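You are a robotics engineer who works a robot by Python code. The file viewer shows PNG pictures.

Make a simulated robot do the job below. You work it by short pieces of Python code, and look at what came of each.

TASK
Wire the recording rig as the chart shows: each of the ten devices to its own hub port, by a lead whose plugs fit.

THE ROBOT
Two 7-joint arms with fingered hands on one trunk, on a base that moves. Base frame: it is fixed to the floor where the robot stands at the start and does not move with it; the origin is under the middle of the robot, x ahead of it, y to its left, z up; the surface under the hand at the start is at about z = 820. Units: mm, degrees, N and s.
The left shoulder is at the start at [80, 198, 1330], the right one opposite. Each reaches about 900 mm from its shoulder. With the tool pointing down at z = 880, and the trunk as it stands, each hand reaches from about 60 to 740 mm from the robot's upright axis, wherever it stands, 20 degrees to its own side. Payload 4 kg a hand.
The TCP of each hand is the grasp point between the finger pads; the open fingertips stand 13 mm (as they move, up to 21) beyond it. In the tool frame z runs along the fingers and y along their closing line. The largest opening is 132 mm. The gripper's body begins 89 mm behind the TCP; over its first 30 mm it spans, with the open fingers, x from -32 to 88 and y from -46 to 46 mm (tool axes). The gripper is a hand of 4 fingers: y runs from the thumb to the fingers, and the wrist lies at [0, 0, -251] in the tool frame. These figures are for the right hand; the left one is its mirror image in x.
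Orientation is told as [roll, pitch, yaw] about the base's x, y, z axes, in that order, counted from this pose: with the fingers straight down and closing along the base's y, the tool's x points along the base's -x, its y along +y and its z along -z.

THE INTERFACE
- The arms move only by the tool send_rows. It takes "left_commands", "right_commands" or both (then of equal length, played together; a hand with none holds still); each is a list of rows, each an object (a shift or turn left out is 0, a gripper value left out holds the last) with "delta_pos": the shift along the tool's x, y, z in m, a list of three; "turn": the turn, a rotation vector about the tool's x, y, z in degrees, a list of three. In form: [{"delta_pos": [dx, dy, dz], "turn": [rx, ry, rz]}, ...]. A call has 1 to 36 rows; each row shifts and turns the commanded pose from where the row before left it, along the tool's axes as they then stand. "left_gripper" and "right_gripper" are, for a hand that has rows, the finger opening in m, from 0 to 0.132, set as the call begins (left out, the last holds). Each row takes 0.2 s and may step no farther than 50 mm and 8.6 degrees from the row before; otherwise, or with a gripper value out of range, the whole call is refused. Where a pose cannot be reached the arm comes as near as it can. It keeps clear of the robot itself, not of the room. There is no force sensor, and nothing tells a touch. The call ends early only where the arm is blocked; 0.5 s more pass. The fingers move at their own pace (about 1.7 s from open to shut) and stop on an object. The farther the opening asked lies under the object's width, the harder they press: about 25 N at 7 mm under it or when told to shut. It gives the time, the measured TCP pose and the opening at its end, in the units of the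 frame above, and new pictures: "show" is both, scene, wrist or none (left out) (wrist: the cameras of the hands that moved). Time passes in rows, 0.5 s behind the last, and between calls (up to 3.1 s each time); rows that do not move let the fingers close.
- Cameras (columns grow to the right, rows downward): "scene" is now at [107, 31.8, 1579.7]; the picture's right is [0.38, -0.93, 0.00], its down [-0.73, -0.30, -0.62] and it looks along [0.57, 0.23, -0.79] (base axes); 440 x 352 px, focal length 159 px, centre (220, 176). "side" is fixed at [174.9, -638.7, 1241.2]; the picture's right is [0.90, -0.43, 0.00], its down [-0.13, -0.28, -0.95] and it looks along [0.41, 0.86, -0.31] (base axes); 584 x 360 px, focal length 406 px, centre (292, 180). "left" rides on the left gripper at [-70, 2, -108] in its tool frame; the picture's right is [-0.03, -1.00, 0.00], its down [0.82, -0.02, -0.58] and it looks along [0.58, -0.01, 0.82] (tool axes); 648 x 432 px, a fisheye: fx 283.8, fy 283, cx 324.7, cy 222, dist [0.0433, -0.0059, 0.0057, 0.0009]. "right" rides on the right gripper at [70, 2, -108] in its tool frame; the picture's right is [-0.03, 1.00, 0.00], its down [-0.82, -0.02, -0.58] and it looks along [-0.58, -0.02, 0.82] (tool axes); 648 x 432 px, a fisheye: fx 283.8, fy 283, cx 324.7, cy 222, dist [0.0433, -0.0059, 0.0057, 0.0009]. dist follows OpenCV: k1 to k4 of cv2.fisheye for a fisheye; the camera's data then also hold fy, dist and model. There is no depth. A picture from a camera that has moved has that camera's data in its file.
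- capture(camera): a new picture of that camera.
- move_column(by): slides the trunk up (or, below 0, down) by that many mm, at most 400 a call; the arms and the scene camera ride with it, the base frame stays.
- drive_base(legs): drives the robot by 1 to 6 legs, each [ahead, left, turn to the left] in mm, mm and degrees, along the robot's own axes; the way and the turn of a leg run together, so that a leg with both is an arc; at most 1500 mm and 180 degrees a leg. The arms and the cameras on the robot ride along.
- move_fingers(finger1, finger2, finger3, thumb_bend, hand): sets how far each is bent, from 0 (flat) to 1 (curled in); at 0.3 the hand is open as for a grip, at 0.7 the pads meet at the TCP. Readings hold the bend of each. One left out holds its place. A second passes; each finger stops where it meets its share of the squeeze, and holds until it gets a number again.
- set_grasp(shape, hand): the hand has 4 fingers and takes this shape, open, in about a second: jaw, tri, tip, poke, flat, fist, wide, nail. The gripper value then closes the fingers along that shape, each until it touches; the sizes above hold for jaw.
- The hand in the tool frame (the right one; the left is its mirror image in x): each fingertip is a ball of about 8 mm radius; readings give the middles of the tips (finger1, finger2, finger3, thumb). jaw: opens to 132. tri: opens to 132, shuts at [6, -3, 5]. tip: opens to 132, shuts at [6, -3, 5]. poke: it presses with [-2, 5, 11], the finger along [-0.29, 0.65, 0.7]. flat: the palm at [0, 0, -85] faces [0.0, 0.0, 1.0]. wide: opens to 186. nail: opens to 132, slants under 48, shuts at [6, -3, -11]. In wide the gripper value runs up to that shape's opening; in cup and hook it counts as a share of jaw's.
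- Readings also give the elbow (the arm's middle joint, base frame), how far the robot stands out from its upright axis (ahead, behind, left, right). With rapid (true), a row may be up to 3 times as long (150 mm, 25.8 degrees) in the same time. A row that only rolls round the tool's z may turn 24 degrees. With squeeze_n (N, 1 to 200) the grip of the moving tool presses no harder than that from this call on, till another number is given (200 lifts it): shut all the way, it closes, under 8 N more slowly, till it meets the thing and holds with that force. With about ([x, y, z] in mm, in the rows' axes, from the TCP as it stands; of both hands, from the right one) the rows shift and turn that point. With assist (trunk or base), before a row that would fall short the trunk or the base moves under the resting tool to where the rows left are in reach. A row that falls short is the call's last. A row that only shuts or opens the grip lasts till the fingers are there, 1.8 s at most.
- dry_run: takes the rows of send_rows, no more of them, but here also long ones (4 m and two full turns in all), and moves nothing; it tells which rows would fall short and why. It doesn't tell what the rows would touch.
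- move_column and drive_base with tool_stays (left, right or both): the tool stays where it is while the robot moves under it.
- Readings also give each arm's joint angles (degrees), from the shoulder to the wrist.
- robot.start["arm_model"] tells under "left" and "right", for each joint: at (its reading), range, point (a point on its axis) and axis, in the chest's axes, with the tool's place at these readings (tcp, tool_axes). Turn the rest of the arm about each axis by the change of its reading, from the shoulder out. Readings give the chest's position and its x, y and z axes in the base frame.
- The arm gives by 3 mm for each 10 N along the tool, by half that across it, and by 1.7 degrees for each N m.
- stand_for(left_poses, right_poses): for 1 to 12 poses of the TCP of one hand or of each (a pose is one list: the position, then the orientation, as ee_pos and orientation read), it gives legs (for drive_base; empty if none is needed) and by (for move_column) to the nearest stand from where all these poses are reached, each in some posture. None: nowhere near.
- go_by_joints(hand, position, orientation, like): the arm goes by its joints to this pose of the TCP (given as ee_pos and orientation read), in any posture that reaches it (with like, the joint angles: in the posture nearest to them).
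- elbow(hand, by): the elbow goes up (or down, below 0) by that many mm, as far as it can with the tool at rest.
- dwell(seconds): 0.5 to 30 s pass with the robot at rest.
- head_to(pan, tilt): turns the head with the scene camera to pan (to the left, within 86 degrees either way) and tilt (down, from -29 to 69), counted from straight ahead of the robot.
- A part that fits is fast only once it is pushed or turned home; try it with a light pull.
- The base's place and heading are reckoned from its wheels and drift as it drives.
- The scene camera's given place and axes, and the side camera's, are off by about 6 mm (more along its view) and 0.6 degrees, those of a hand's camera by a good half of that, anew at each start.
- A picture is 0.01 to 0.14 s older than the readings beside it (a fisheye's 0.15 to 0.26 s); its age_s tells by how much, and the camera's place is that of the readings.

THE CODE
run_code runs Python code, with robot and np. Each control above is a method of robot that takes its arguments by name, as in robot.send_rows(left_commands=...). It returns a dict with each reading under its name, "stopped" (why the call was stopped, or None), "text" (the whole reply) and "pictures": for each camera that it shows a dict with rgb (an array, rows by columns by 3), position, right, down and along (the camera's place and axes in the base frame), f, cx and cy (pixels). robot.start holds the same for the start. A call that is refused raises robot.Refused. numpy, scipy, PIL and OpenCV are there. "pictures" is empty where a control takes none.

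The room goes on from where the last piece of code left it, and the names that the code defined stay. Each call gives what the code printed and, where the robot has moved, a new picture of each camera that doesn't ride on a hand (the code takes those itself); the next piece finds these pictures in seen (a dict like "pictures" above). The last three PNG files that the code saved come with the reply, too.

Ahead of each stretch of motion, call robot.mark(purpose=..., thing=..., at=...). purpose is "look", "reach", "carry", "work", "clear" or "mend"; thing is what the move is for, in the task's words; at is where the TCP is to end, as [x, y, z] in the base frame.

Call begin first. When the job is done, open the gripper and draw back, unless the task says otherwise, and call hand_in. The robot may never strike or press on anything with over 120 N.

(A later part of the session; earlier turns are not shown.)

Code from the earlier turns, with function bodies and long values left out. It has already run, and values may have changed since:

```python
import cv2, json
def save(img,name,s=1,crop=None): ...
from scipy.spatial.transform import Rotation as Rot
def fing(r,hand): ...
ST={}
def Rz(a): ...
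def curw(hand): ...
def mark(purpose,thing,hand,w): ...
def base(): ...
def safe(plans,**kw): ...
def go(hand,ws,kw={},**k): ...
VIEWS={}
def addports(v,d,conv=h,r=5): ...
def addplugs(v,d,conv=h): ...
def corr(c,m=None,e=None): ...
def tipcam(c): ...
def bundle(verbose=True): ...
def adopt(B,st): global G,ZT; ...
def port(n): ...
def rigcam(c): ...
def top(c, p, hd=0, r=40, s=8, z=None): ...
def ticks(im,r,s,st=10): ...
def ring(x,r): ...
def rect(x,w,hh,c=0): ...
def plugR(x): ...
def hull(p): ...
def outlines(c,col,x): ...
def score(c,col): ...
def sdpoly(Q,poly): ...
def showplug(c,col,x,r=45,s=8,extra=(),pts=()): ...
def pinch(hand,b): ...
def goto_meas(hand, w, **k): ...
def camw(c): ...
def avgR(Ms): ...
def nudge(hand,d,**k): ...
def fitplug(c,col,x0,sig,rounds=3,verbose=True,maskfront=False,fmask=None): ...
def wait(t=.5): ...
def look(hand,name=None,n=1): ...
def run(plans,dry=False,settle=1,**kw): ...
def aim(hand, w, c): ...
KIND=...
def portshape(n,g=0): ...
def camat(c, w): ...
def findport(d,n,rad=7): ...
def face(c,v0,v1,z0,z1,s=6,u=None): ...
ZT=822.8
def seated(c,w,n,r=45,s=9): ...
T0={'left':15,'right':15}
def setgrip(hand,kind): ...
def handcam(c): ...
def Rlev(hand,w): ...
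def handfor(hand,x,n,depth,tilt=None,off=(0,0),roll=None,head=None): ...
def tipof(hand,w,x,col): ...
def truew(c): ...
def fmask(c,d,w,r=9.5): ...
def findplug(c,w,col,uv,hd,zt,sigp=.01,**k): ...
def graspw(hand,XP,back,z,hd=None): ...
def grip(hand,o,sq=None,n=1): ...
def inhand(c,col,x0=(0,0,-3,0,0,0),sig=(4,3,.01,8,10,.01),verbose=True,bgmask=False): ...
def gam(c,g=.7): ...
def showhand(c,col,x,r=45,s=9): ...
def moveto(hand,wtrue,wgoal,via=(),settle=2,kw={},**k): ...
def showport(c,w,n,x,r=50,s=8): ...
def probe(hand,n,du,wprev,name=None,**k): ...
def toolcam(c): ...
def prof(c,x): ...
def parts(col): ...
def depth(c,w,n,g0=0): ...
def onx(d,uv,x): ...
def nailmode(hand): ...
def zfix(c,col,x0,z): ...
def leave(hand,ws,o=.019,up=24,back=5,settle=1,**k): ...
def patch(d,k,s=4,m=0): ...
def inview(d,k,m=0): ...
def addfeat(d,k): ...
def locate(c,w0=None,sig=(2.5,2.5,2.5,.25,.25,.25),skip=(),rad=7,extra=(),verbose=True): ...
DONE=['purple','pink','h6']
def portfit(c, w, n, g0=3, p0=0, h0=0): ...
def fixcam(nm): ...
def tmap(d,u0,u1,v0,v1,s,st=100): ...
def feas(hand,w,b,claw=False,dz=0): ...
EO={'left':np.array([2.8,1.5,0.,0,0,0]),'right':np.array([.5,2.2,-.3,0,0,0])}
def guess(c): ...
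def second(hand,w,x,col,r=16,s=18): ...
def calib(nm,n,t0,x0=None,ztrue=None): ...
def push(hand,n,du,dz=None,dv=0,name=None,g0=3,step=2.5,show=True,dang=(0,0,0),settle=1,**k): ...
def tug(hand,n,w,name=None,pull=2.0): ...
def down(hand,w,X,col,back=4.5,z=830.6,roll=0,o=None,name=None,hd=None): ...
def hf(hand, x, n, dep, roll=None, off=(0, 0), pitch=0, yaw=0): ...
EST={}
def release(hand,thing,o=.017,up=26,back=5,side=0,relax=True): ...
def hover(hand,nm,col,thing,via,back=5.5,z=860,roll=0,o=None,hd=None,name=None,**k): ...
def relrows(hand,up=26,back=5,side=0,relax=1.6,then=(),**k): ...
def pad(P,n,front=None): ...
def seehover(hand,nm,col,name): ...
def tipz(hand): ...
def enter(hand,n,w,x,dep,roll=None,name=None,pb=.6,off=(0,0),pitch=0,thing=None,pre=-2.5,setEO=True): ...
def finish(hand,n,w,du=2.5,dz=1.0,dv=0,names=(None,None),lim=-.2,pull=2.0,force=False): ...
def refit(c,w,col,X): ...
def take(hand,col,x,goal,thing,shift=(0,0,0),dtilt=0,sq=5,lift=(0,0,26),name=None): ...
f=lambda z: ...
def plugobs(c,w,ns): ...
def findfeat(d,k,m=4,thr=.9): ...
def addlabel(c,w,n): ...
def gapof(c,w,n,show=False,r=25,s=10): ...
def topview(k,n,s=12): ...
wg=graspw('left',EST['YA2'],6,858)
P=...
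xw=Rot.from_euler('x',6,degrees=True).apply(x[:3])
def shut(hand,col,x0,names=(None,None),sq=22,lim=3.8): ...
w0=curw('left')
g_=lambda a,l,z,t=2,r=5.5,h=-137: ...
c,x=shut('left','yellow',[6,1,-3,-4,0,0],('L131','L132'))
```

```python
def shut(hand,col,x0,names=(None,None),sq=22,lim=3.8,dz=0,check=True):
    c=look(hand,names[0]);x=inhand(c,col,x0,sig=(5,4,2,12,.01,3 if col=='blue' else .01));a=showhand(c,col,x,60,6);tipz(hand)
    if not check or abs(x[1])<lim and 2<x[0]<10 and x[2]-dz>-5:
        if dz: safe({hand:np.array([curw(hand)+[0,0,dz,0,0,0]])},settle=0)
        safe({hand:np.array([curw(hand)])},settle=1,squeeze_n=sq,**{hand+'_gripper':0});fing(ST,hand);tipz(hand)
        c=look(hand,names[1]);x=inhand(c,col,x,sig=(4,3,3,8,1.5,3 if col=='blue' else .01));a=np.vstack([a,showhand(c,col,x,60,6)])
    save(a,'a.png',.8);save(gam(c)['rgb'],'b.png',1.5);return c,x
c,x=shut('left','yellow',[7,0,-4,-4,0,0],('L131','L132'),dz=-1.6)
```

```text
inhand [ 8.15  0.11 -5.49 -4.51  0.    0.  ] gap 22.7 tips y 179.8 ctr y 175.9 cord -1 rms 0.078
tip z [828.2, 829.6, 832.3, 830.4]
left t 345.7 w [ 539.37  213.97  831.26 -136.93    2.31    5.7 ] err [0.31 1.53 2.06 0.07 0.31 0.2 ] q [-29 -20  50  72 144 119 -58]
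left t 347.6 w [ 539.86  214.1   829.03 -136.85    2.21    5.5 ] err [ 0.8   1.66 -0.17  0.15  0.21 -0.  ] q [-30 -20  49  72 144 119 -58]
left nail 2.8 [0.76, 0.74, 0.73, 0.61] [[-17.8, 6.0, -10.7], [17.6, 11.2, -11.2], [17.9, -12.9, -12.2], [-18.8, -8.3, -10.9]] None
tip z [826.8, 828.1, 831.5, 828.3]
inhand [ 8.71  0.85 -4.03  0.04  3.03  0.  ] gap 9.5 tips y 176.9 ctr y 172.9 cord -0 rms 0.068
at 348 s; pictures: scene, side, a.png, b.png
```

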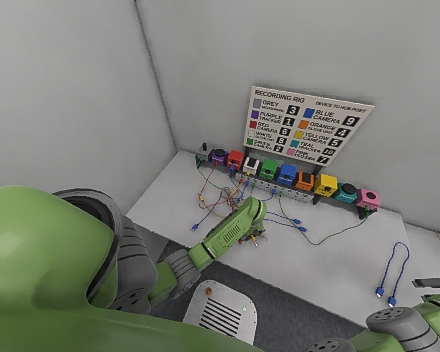

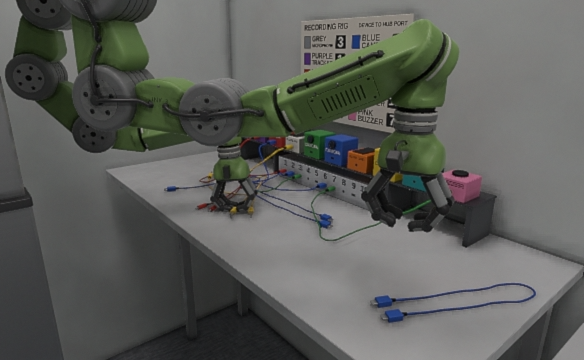

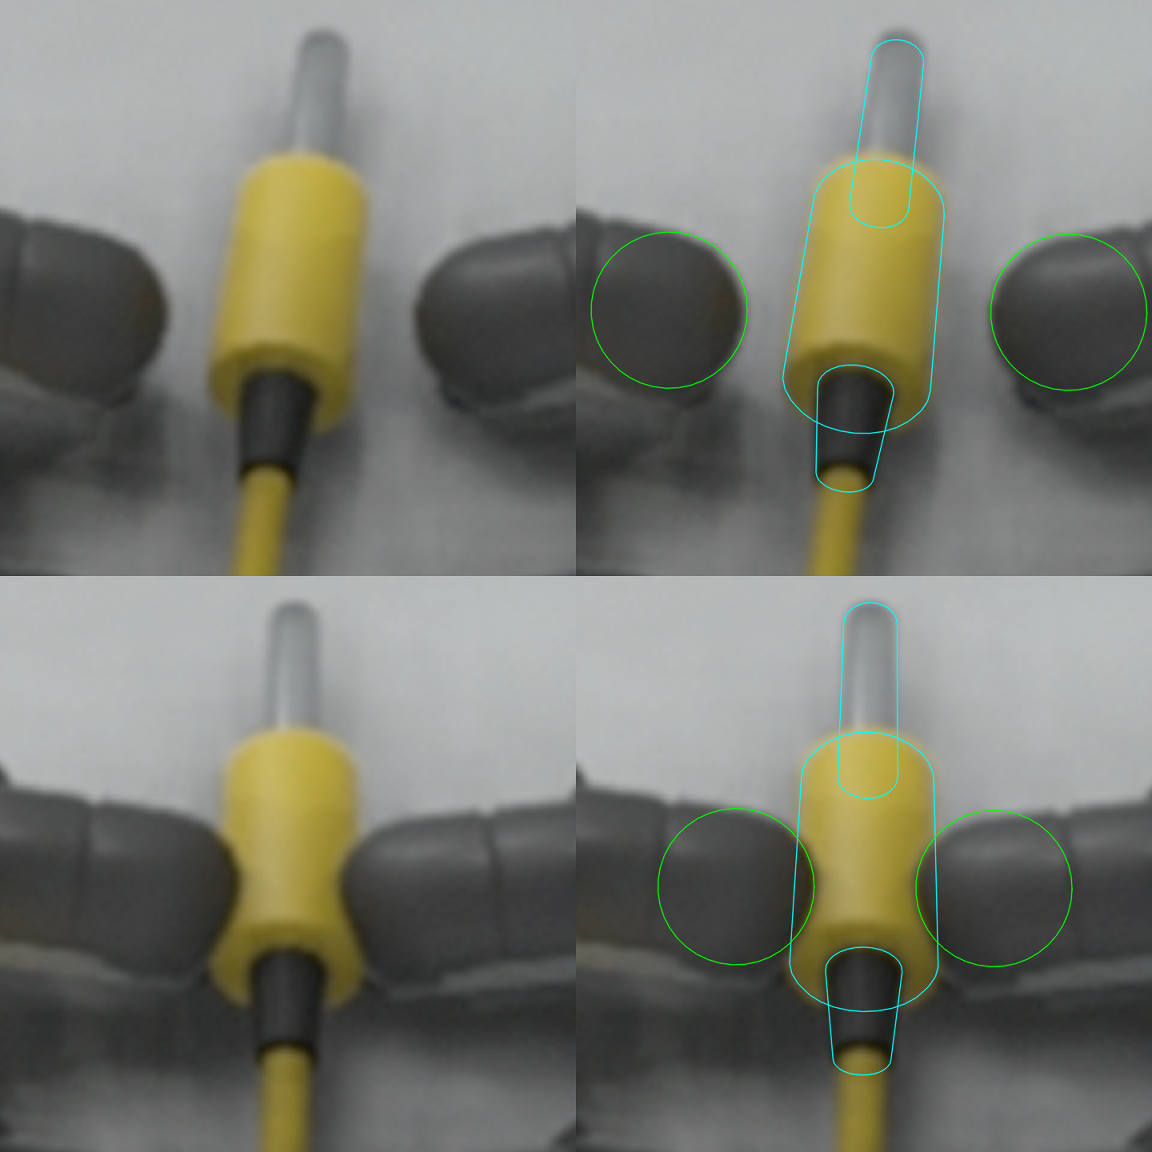

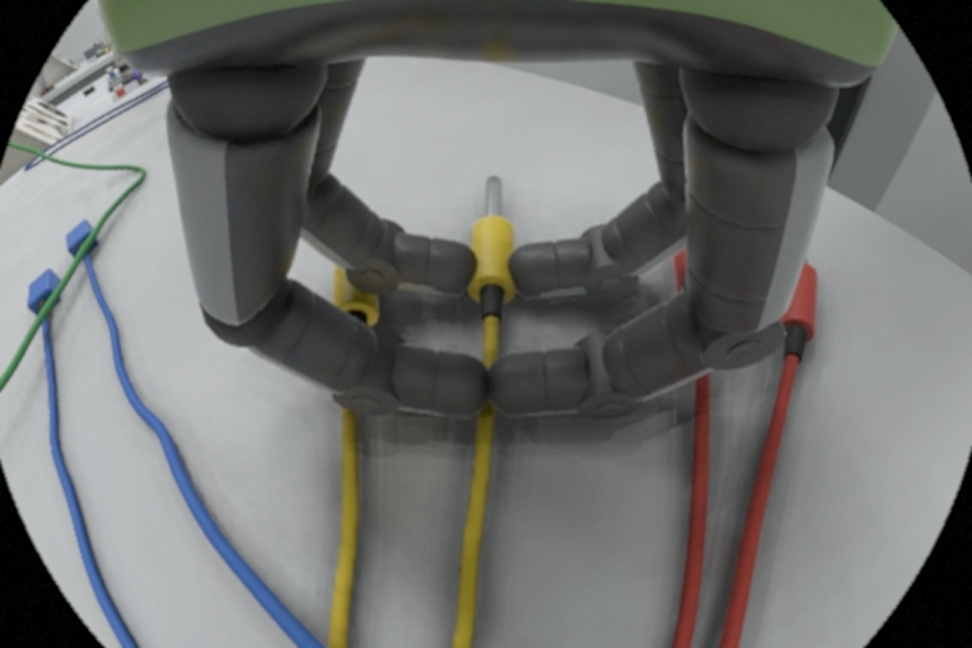

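```python
def lift(hand,col,x,goal,thing,h=28,name=None):
    mark('carry',thing,hand,handfor(hand,x,goal,-8))
    go(hand,[curw(hand)+[0,0,h,0,0,0]],step=9,kw=dict(settle=0))
    c=look(hand,name);x=inhand(c,col,x,sig=(4,3,2,8,5,3 if col=='blue' else .01));fing(ST,hand);save(showhand(c,col,x,60,6),'a.png')
    return c,x
def carry(hand,n,x,via,dep,roll,name,step=34,pitch=0,r=60,s=7):
    col=KIND[n];wg=hf(hand,x,n,dep,roll=roll,pitch=pitch);print('goal',wg,feas(hand,wg,base()[0]))
    via=[[wg[i] if a is None else a for i,a in enumerate(v)] for v in via]
    go(hand,via+[wg-EO[hand]+[-12,0,2,0,0,0],wg-EO[hand]],step=step,kw={'settle':1,hand+'_gripper':0,'squeeze_n':200});fing(ST,hand)
    c=look(hand,name);w=locate(c,guess(c))
    x=inhand(c,col,x,sig=(4,3,2,8,5,5 if col=='blue' else .01));print('tip',tipof(hand,w,x,col)-port(n))
    save(showport(c,w,n,x,r,s),'a.png');save(gam(c)['rgb'],'b.png',1.5);return c,w,x
c,x=lift('left','yellow',x,'h4','yellow lead plug to hub port 4',name='L133')
if x[2]>-6 and c['gap']>7:
    EO['left'][:3]=[3.5,2,-1.5];x=(x+np.array([7,.85,-2.5,0,.5,0]))/2
    c,w,x=carry('left','h4',x,[[580,205,885,-105,2,6],[660,215,888,-45,2,9],[725,240,872,-6,None,12]],-10,12,'L134')
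    sc=fixcam('scene');save(tmap(sc,380,860,-380,680,1.4),'c.png')
```

```text
left t 349.0 w [ 540.92  213.51  855.77 -136.75    2.31    5.3 ] err [ 1.85  1.07 -1.43  0.25  0.31 -0.2 ] q [-30 -21  53  72 140 124 -60]
inhand [ 9.66  1.08 -4.37  0.24  2.37  0.  ] gap 9.4 tips y 176.5 ctr y 172.0 cord -9 rms 0.076
left nail 2.7 [0.76, 0.74, 0.73, 0.85] [[-17.8, 6.0, -10.7], [17.6, 11.2, -11.2], [17.9, -12.9, -12.2], [-18.8, -8.3, -10.9]] None
goal [769.48 244.14 854.13  -0.12   0.54  12.  ] (np.float64(620.7869975329816), np.float64(-23.87981863337942), np.float64(72.7578163080829))
left t 353.5 w [765.28 243.43 853.19  -0.08   0.41  12.  ] err [-0.7   1.3  -2.45  0.04 -0.13 -0.  ] q [-25  41  10  39 130 116  75]
left nail 0.6 [0.76, 0.74, 0.73, 0.85] [[-17.2, 4.8, -11.7], [17.6, 11.2, -11.2], [18.3, -11.8, -11.0], [-17.9, -7.9, -9.8]] None
loc [768.49 245.29 852.83  -0.28   0.43  12.16] +- [0.32 0.17 0.31] vs read [-1.04  0.55 -0.33] h4:0.2 h5:0.2 h8:0.1 h9:0.1 d3:0.1 d4:0.2
inhand [ 9.04  0.86 -3.86 -0.36  1.55  0.  ] gap 9.0 tips y 176.9 ctr y 172.1 cord 4 rms 0.054
tip [-10.29   0.69  -1.84]
at 354 s; pictures: scene, side, a.png, b.png, c.png
```

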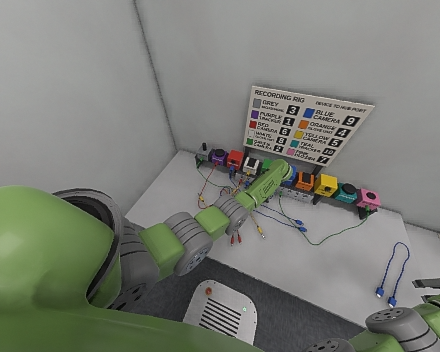

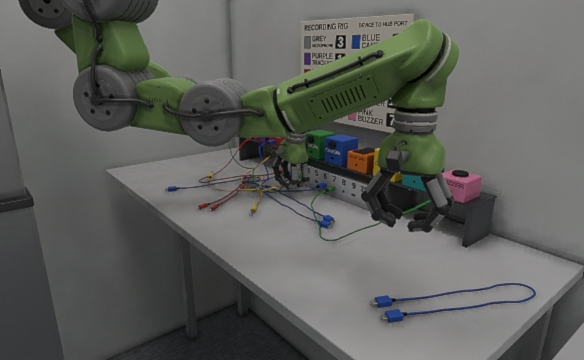

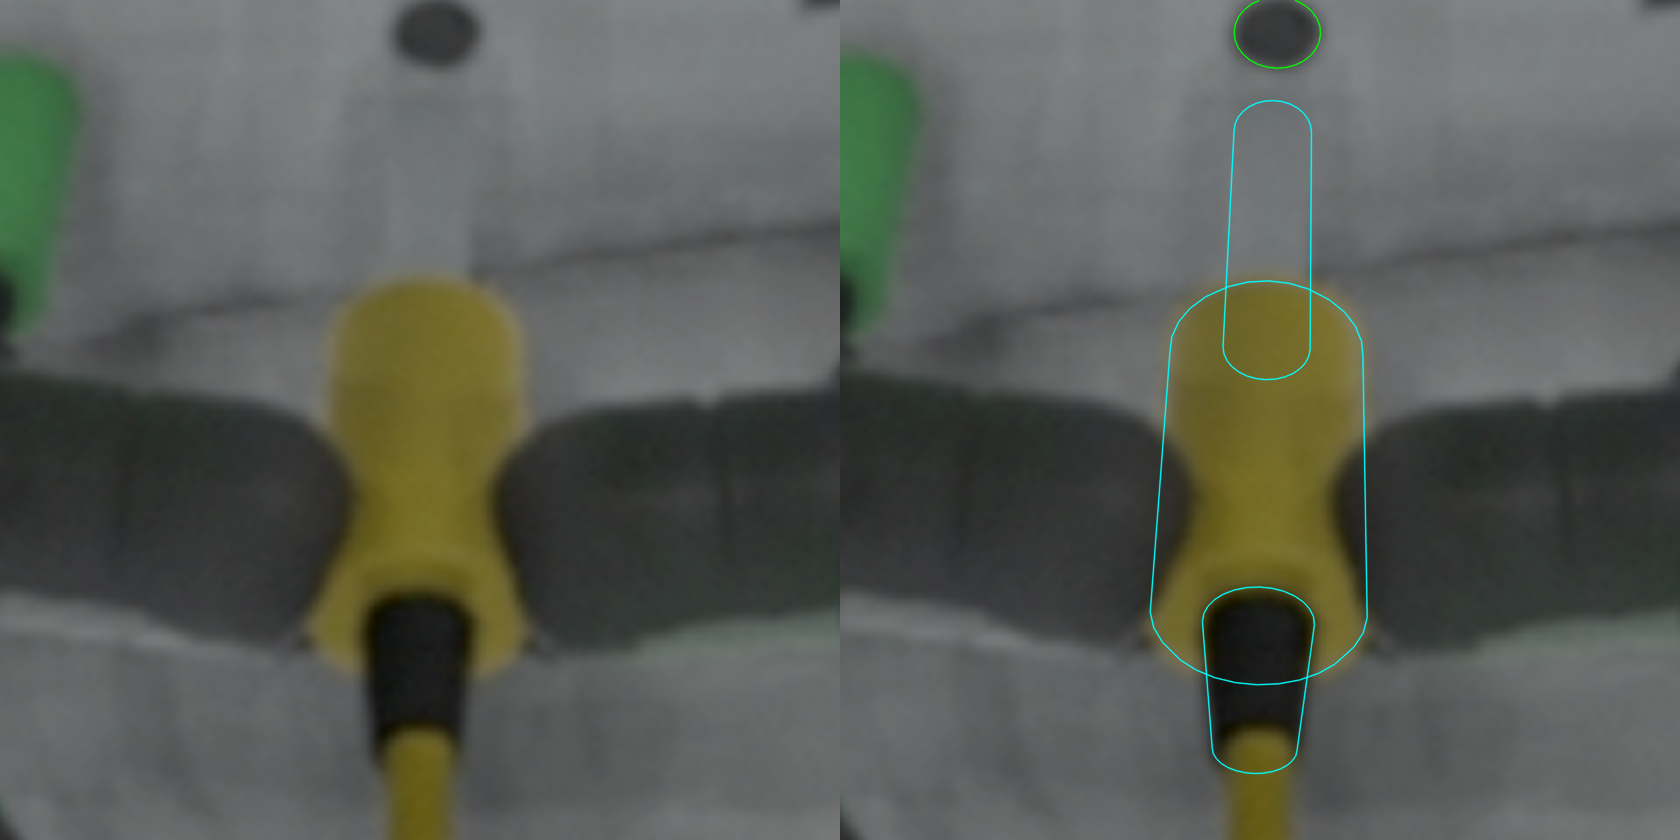

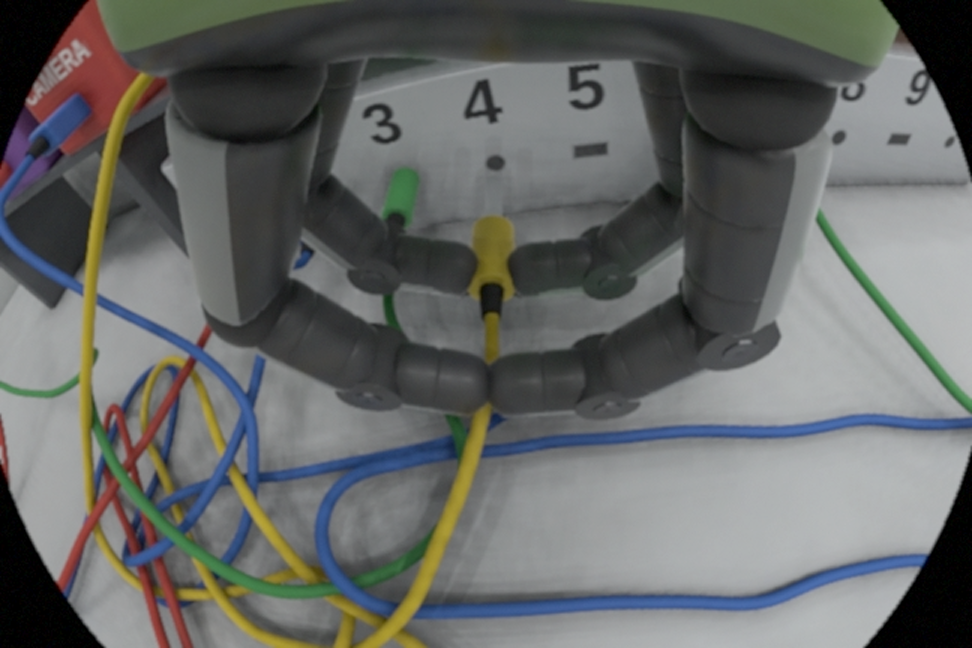

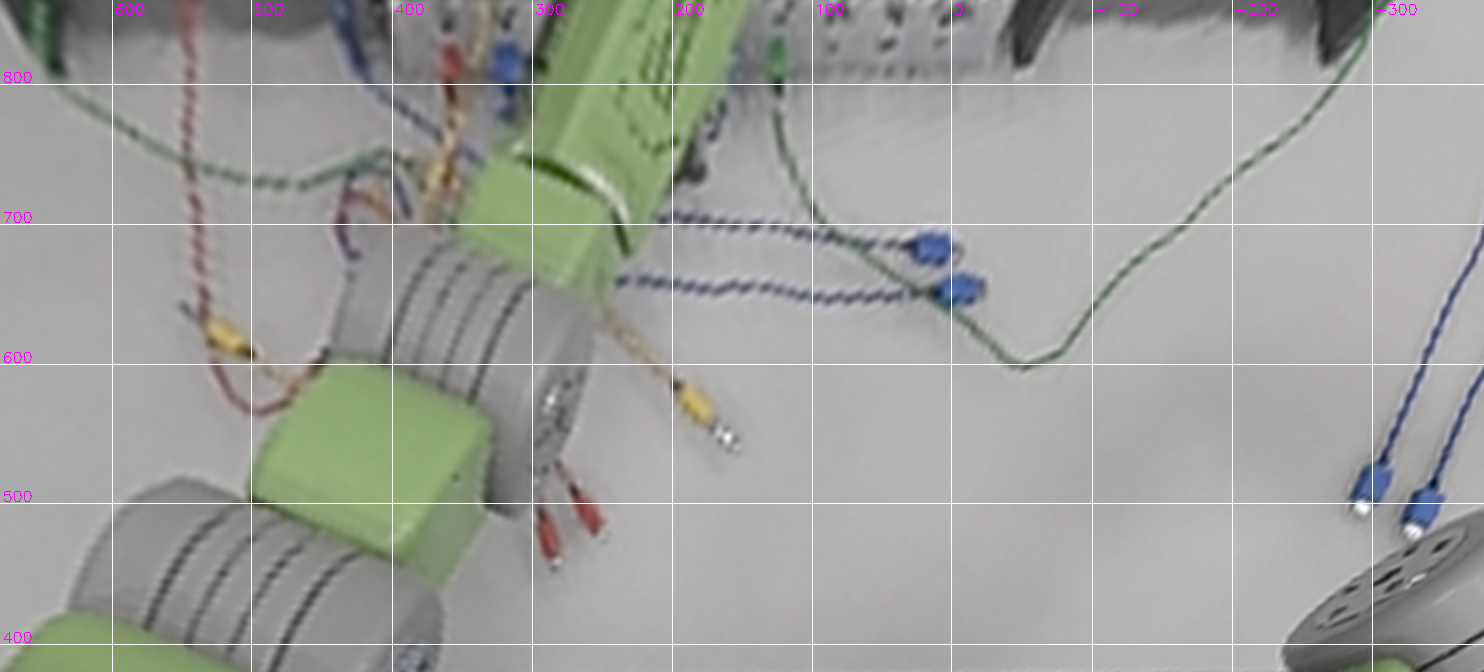

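```python
x=x+[-1.2,0,1.0,0,-.5,0]
c,w,X,x2=enter('left','h4',w,x,10,roll=12,name='L135',pb=0,pitch=1.5,off=(0,.4),thing='yellow lead plug into hub port 4');save(showport(c,w,'h4',x2,70,6),'a.png')
```

```text
EO [ 2.51  3.16 -2.8 ]
left t 355.5 w [788.65 242.36 851.99   0.95   2.04  11.79] err [ 1.28  1.21 -3.45  0.11 -0.63 -0.05] q [-24  49   4  33 134 107  81]
h4 gap 18.9 off [0.01 0.06] yaw,pitch,roll [1.  0.8 0. ]
w [790.36 243.82 851.61   0.58   2.39  11.91] goal [789.88 244.31 852.63   0.69   2.56  12.  ] give [ 0.48 -0.49 -1.02]
inhand [ 9.17  1.1  -4.15  0.48  2.79  0.  ] gap 9.1 tips y 177.0 ctr y 172.4 cord 1 rms 0.056
tip [11.76  0.3  -0.62]
at 356 s; pictures: scene, side, a.png
```

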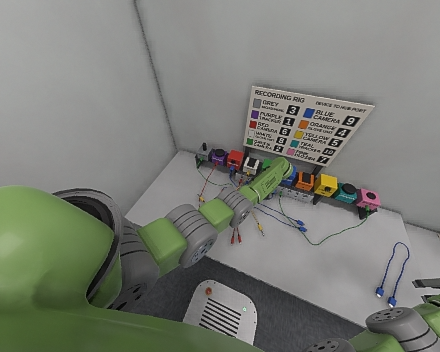

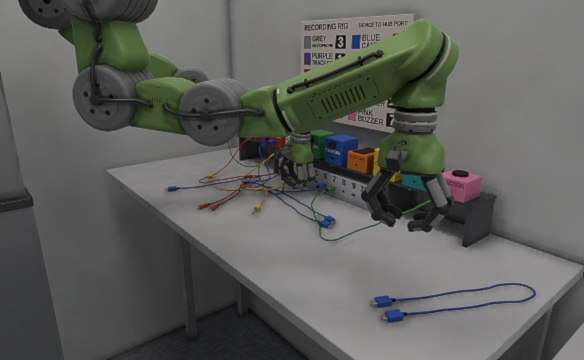

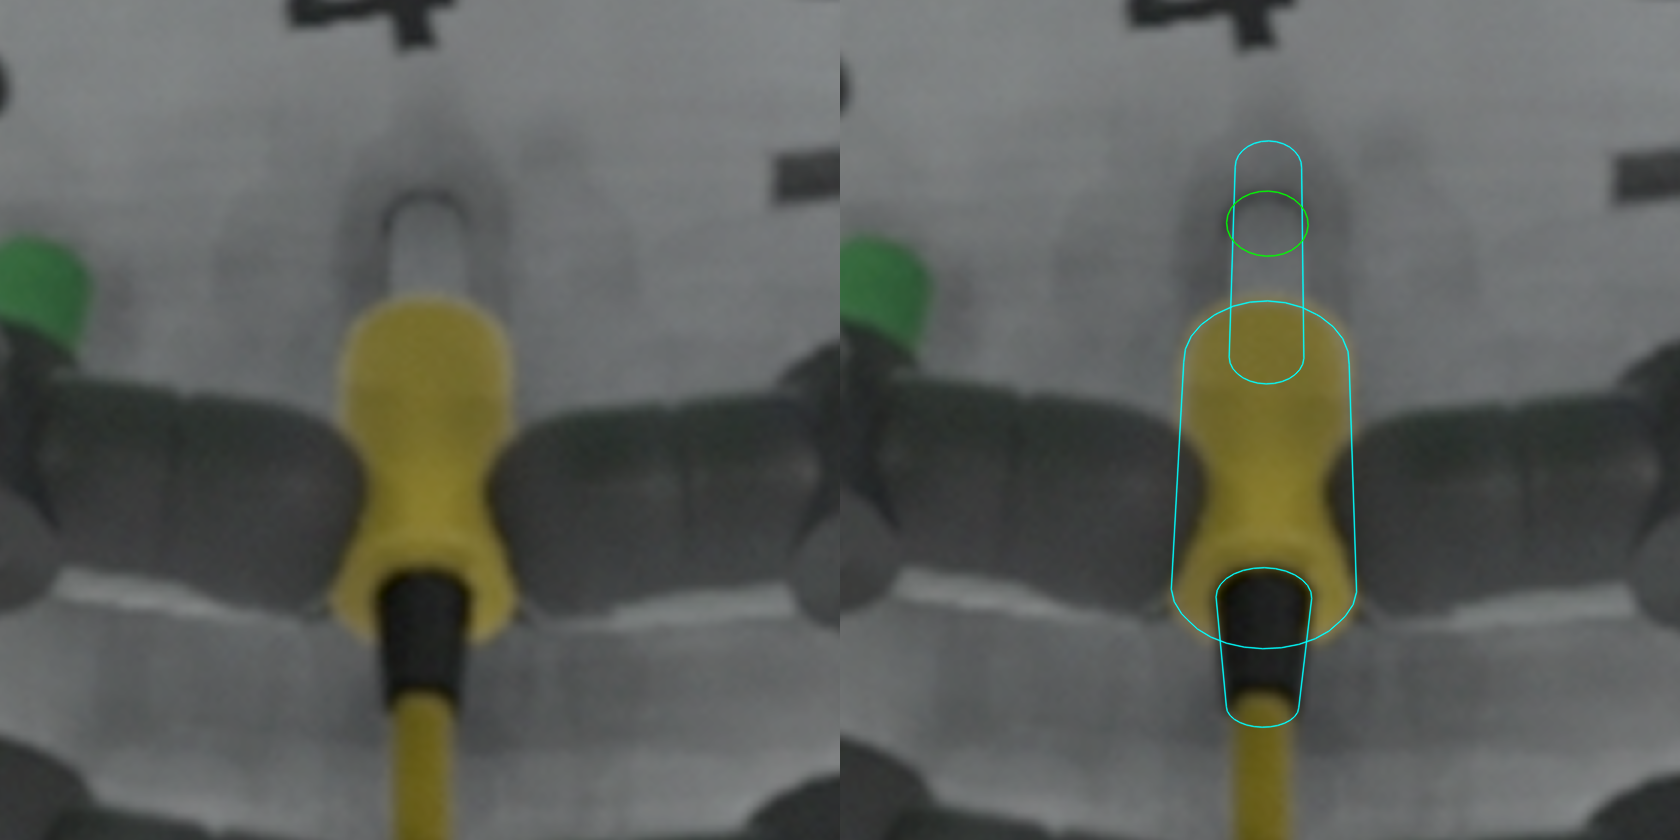

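```python
c,w,X=push('left','h4',14,dz=2.6,dv=.6,name='L136',g0=9,dang=(0,5.5,0),step=3)
gap=G[1]-X[0]-13
if 5<gap<14 and abs(X[3])<2.5 and abs(X[4])<2.5:
    c,w,X=push('left','h4',gap+2.6,dz=1.9+.3*X[4],dv=.3*X[3],name='L137',g0=0,dang=(0,1,0),step=2.5)
save(gam(c)['rgb'],'b.png',1.5)
```

```text
left t 357.1 w [797.57 243.77 852.79   0.7    7.56  11.9 ] err [-3.8   2.02 -5.25 -0.14 -0.61  0.06] q [-24  43   6  39 133 105  81]
h4 gap 9.5 off [0.33 0.02] yaw,pitch,roll [-0.5  0.6 -0. ]
w [799.36 245.27 852.98   0.58   7.61  12.02] give [-4.5  0.4 -2.2] ['h8', 'h9', 'd4'] [ 11.  -11.8]
left t 358.6 w [807.67 242.96 854.45   0.69   8.48  11.87] err [-5.8   1.36 -5.66 -0.15 -0.69  0.03] q [-24  47   3  36 135 101  83]
h4 gap -1.0 off [0.17 0.  ] yaw,pitch,roll [ 0.   0.2 -0. ]
w [810.62 244.8  853.24   0.51   8.46  11.93] give [-5.4  0.  -4.1] ['h8', 'h9', 'd4'] [ 11.  -11.8]
at 359 s; pictures: scene, side, a.png, b.png
```

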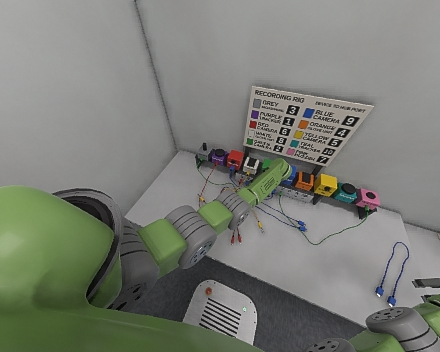

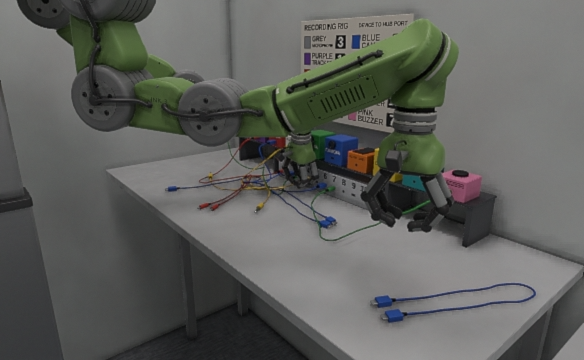

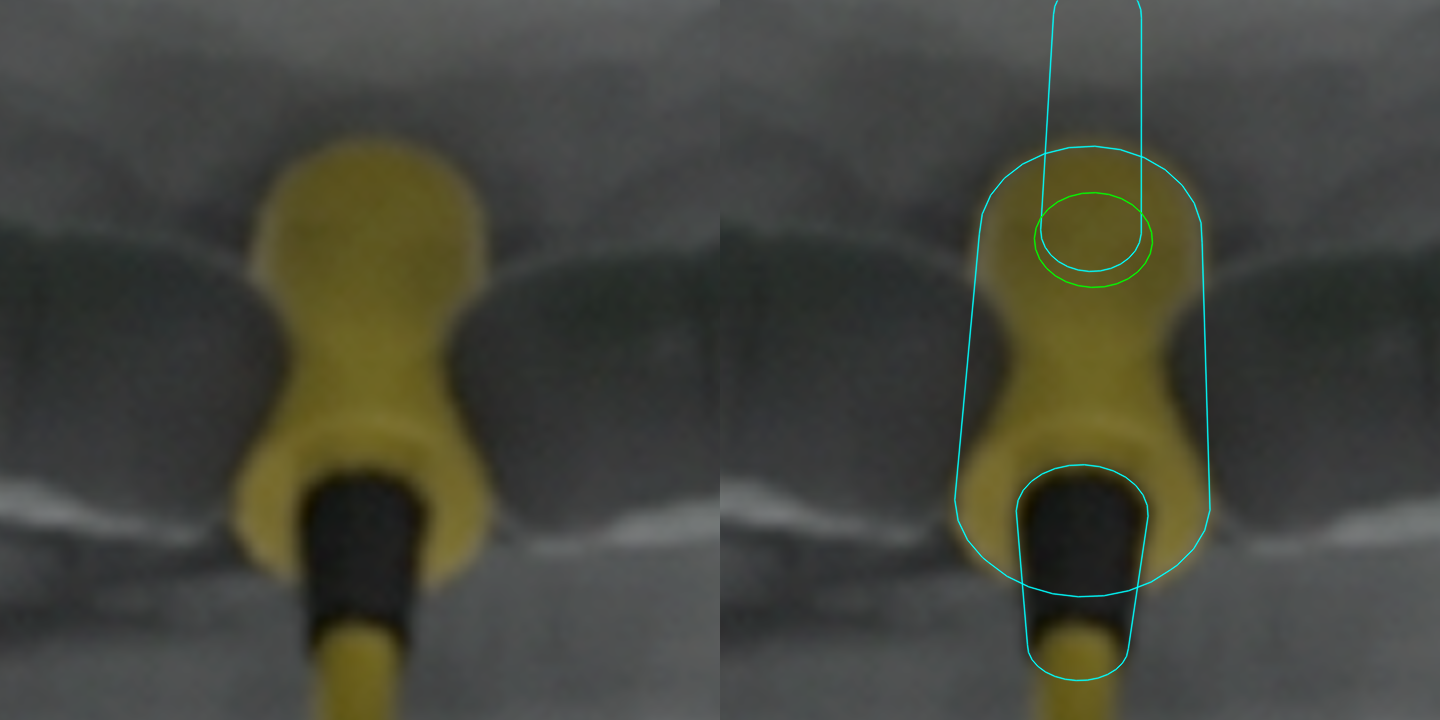

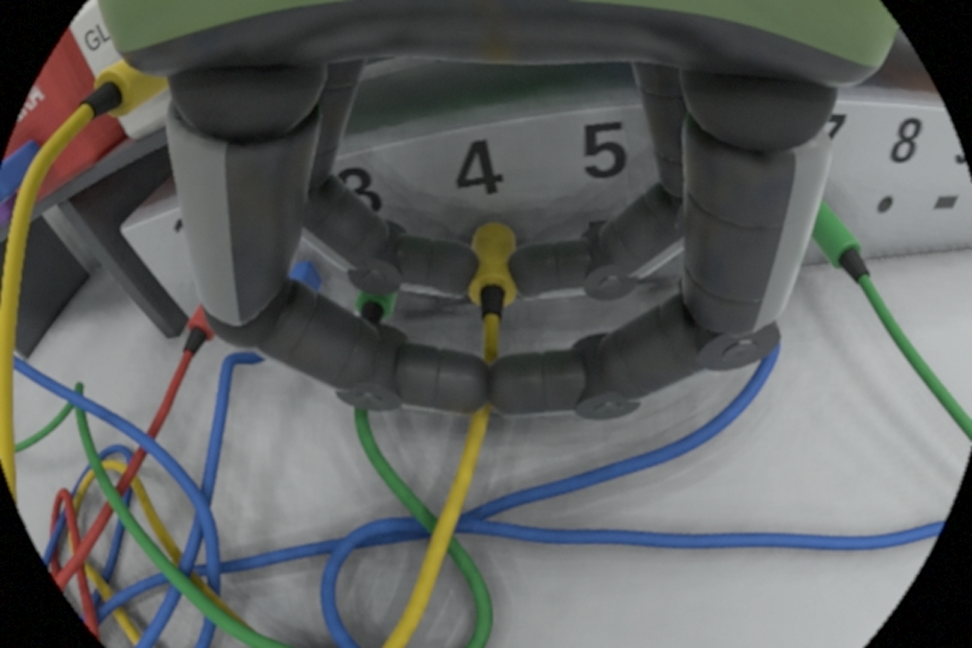

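```python
c,w2,X=tug('left','h4',w,'L138')
ks=[k for k in VIEWS if k[0]=='R' and k not in('R0','R3')][:22]
for k in ks:
    v=VIEWS[k]
    if 'tips' in v: print(k,v.get('t'),np.round(v['w'],1) if 'w' in v else '',np.array(v['tips']).round(1).tolist(),np.round(v['x'][:6],1) if 'x' in v else '')
ims=[]
for k in ['R9','R12','R13','R14','R16','R17','R18','R19']:
    if k in VIEWS:
        im=gam(VIEWS[k])['rgb'][40:330,130:520].copy();cv2.putText(im,k,(5,20),0,.7,(255,0,255),2);ims.append(im)
ims+= [ims[0]*0]*(8-len(ims));save(np.vstack([np.hstack(ims[:4]),np.hstack(ims[4:])]),'a.png')
```

```text
left t 359.4 w [808.74 242.74 852.39   0.58   8.99  11.76] err [ 2.63  1.14 -2.85 -0.26 -0.18 -0.08] q [-24  45   4  38 134 102  83]
h4 gap -0.7 off [0.19 0.01] yaw,pitch,roll [ 0.3  0.9 -0. ]
tug: hand moved [-0.73 -0.12 -0.02] give [ 1.3 -0.1  0.8]
R2 15.0 [ 810.4   74.  1014.6  -10.2   14.8   -0.2] [[19.0, 102.5, -12.0], [-18.4, 24.8, 4.6], [-18.1, -25.0, 4.6], [17.9, -101.3, -14.4]] 
R4 88.1  [[17.7, 15.8, -11.0], [-17.9, 15.5, -11.1], [-18.3, -15.9, -10.8], [18.1, -18.8, -10.6]] 
R5 89.8  [[18.2, 17.7, -11.0], [-17.1, 16.7, -11.5], [-18.3, -15.9, -10.8], [17.8, -16.8, -10.1]] [ 3.4 -1.7 -6.8  0.2  0.8  0. ]
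R6 95.5 [702.5 103.9 876.4 -89.8  15.2  -0.2] [[18.2, 81.6, -2.0], [-17.5, 19.2, 5.4], [-17.6, -19.2, 4.9], [17.7, -103.4, -13.3]] 
R7 97.4  [[17.9, 102.6, -12.3], [-17.5, 19.2, 5.4], [-17.6, -19.2, 4.9], [17.8, -100.3, -10.5]] [ 0.9 -0.4 -4.8  0.3  1.2 -0. ]
R7b 97.4  [[17.9, 102.6, -12.3], [-17.5, 19.2, 5.4], [-17.6, -19.2, 4.9], [17.8, -100.3, -10.5]] 
R8 98.4  [[17.9, 102.6, -12.3], [-17.8, 13.6, 6.9], [-18.3, -14.6, 7.1], [18.4, -100.5, -11.3]] [ 0.  -0.9 -4.8  0.6  0.2 -0. ]
R9 99.8  [[18.0, 103.4, -12.8], [-17.8, 13.6, 6.9], [-18.3, -14.6, 7.1], [18.4, -100.5, -11.3]] [ 1.  -0.9 -5.8  0.4  0.8 -0.3]
R10 103.1 [796.8 171.1 870.1  -0.5  14.1   0.1] [[18.0, 103.4, -12.8], [-17.8, 13.6, 6.9], [-18.3, -14.6, 7.1], [17.7, -102.3, -11.9]] [ 0.3 -1.  -5.1  0.2  2.3 -0.4]
R11 104.1  [[18.0, 103.4, -12.8], [-17.8, 13.6, 6.9], [-18.3, -14.6, 7.1], [17.7, -102.3, -11.9]] [-0.3 -1.  -4.7  0.1  1.5 -0.9]
R12 105.7  [[18.0, 103.4, -12.8], [-17.8, 13.6, 6.9], [-18.3, -14.6, 7.1], [17.7, -102.3, -11.9]] [-0.4 -1.1 -4.8  0.3  4.4 -0.7]
R13 106.6  [[18.0, 103.4, -12.8], [-17.8, 13.6, 6.9], [-18.3, -14.6, 7.1], [17.7, -102.3, -11.9]] [-2.2 -1.  -4.1  0.3 -1.8  0.1]
R14 108.1 [812.1 170.4 870.8  -0.6  14.3   0.2] [[18.0, 103.4, -12.8], [-17.9, 10.2, 6.3], [-17.9, -12.3, 6.1], [17.7, -102.3, -11.9]] [-6.5 -0.9 -2.9  0.4  1.7 -0.5]
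R15 108.1  [[18.0, 103.4, -12.8], [-17.9, 10.2, 6.3], [-17.9, -12.3, 6.1], [17.7, -102.3, -11.9]] 
R16 109.3  [[18.0, 103.4, -12.8], [-17.9, 10.2, 6.3], [-17.9, -12.3, 6.1], [17.7, -102.3, -11.9]] [-9.9 -0.8 -2.5 -0.2 -0.4  0.1]
R17 110.7  [[18.0, 103.4, -12.8], [-17.5, 19.5, 4.4], [-18.1, -20.4, 4.9], [17.4, -103.4, -12.0]] [-10.7  -0.9  -2.5   0.   -0.6   0.9]
R18 112.9  [[18.0, 103.4, -12.8], [-17.7, 15.4, 4.7], [-18.1, -14.7, 4.8], [17.6, -99.2, -10.9]] [ 8.7 -0.3 -1.3 -0.8  0.3  0.3]
R19 114.1 [801.7 169.8 867.    0.5  14.6  -0.1] [[18.0, 103.4, -12.8], [-17.7, 15.4, 4.7], [-18.1, -14.7, 4.8], [17.6, -99.2, -10.9]] [ 7.  -0.2 -0.6 -0.3  0.9  0.3]
R20 115.5  [[18.0, 103.4, -12.8], [-17.7, 15.4, 4.7], [-18.1, -14.7, 4.8], [17.6, -99.2, -10.9]] [ 9.2 -0.1 -1.8  0.  -0.4  0.6]
R21 116.2  [[18.0, 103.4, -12.8], [-17.7, 15.4, 4.7], [-18.1, -14.7, 4.8], [17.6, -99.2, -10.9]] [ 9.8  0.2 -2.1  1.3 -0.9 -0.3]
R22 122.0 [746.  110.6 890.8 -40.2   0.3  -0. ] [[17.7, 23.1, -10.7], [-17.8, 23.3, -11.1], [-17.7, -22.9, -10.6], [18.0, -23.0, -8.5]] 
R23 123.9 [748.9  79.4 848.8 -89.7  -0.4   3.5] [[17.3, 17.0, -10.5], [-17.8, 17.0, -10.9], [-18.4, -18.1, -9.6], [17.4, -16.7, -11.0]]
at 360 s; pictures: scene, side, a.png
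```

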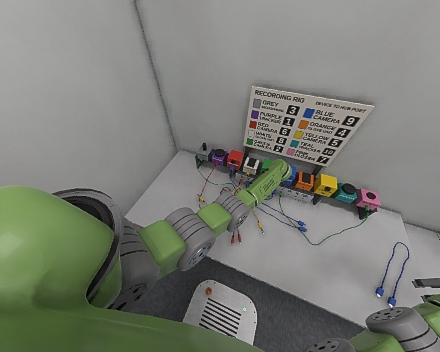

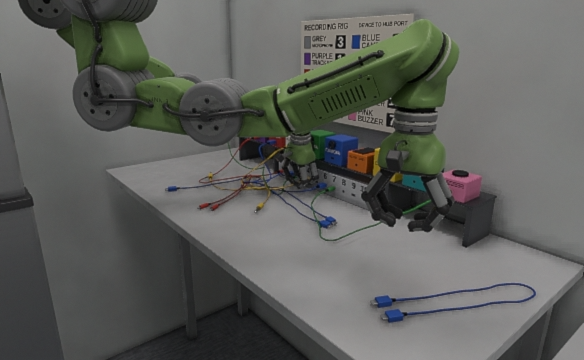

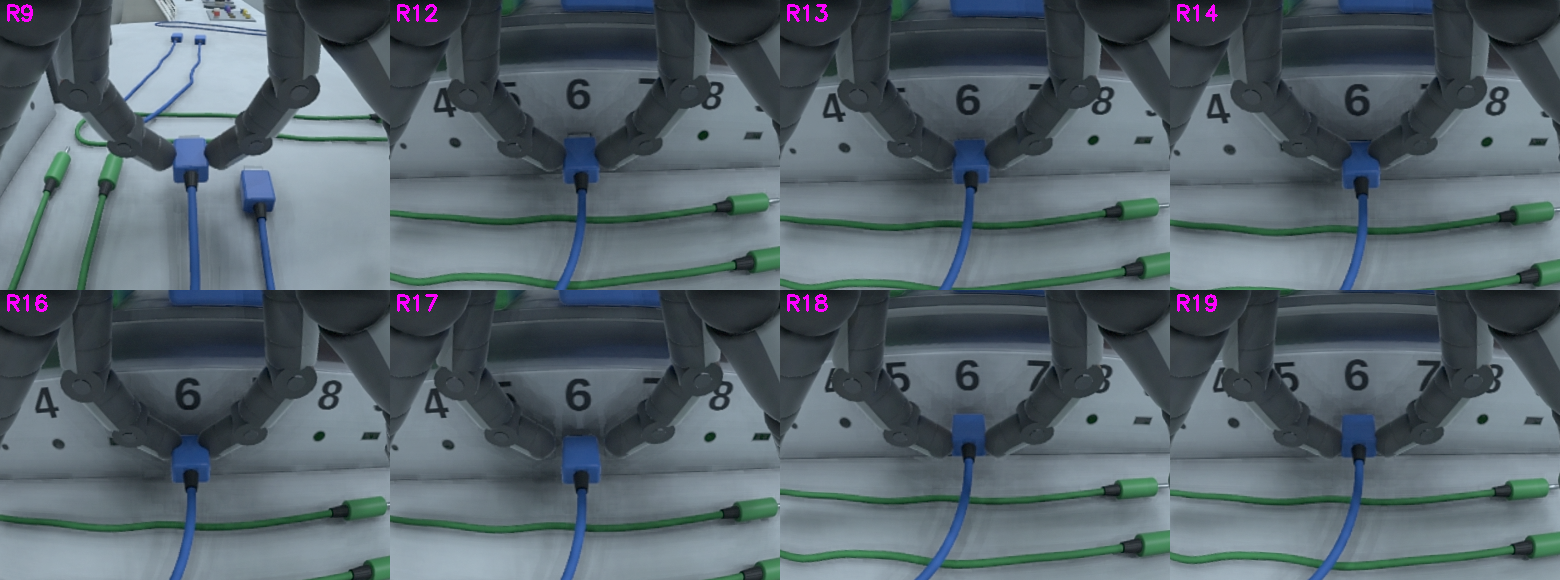

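```python
DONE.append('h4');EO['left'][:3]=[2.5,1.5,-1.5];T0['left']=2
v=VIEWS['L123'];print(findplug(v,v['w'],'yellow',(89,379),55,ZT-1,verbose=False))
sc=fixcam('scene');Xs=fitplug(sc,'yellow',[618,515,829,55,0,0],[8,8,.01,20,.01,.01],verbose=False);print(Xs)
EST['YB2']=np.array([Xs[0]+17,Xs[1]+10,829.8,53,0,0])
wg=graspw('left',EST['YB2'],6,858)
P=relrows('left',up=28,back=8,relax=1.5,then=[[745,240,925,2,6,6],[650,330,965,18,3,0],[625,470,925,45,2,0],wg-EO['left']+[-1,-3,14,0,0,0],wg-EO['left']],step=38)
mark('reach','yellow lead plug for hub port 8','left',np.r_[wg[:2],831,wg[3:]])
safe({'left':P},left_gripper=.020,settle=2)
c,w,X=seehover('left','YB2','yellow','L139')
sc=fixcam('scene');save(tmap(sc,380,860,-380,680,1.4),'c.png')
```

```text
[632.8  530.85 828.8   54.27   0.     0.  ]
Traceback (most recent call last):
  File "code228", line 3, in <module>
    sc=fixcam('scene');Xs=fitplug(sc,'yellow',[618,515,829,55,0,0],[8,8,.01,20,.01,.01],verbose=False);print(Xs)
                          ~~~~~~~^^^^^^^^^^^^^^^^^^^^^^^^^^^^^^^^^^^^^^^^^^^^^^^^^^^^^^^^^^^^^^^^^^^^^
  File "code23", line 15, in score
    im=c['rgb']*WB[c['hand']];R_,G_,B_=im[...,0],im[...,1],im[...,2]
                   ~^^^^^^^^
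KeyError: 'hand'
at 360 s; pictures: none, as the robot has not moved
```

```python
EST['YB2']=np.array([635,527,829.8,53,0,0])
wg=graspw('left',EST['YB2'],6,858)
P=relrows('left',up=28,back=8,relax=1.5,then=[[745,240,925,2,6,6],[650,330,965,18,3,0],[625,470,925,45,2,0],wg-EO['left']+[-1,-3,14,0,0,0],wg-EO['left']],step=38)
mark('reach','yellow lead plug for hub port 8','left',np.r_[wg[:2],831,wg[3:]])
safe({'left':P},left_gripper=.020,settle=2)
c,w,X=seehover('left','YB2','yellow','L139')
sc=fixcam('scene');save(tmap(sc,380,860,-380,680,1.4),'c.png')
```

```text
left t 364.1 w [629.52 523.09 858.49  52.64   1.9    0.  ] err [ 0.63  2.38 -1.01 -0.36 -0.1   0.  ] q [ 11  -1  23  88 124 141  76]
no landmarks
plug [632.37 518.85 829.8   61.62  -0.     0.  ] +- [0.03 0.04 0.01 0.12 0.01 0.01] rms 0.088
YB2 [632.37 518.85 829.8   61.62  -0.     0.  ] moved [-2.63 -8.15]
at 364 s; pictures: scene, side, a.png, b.png, c.png
```

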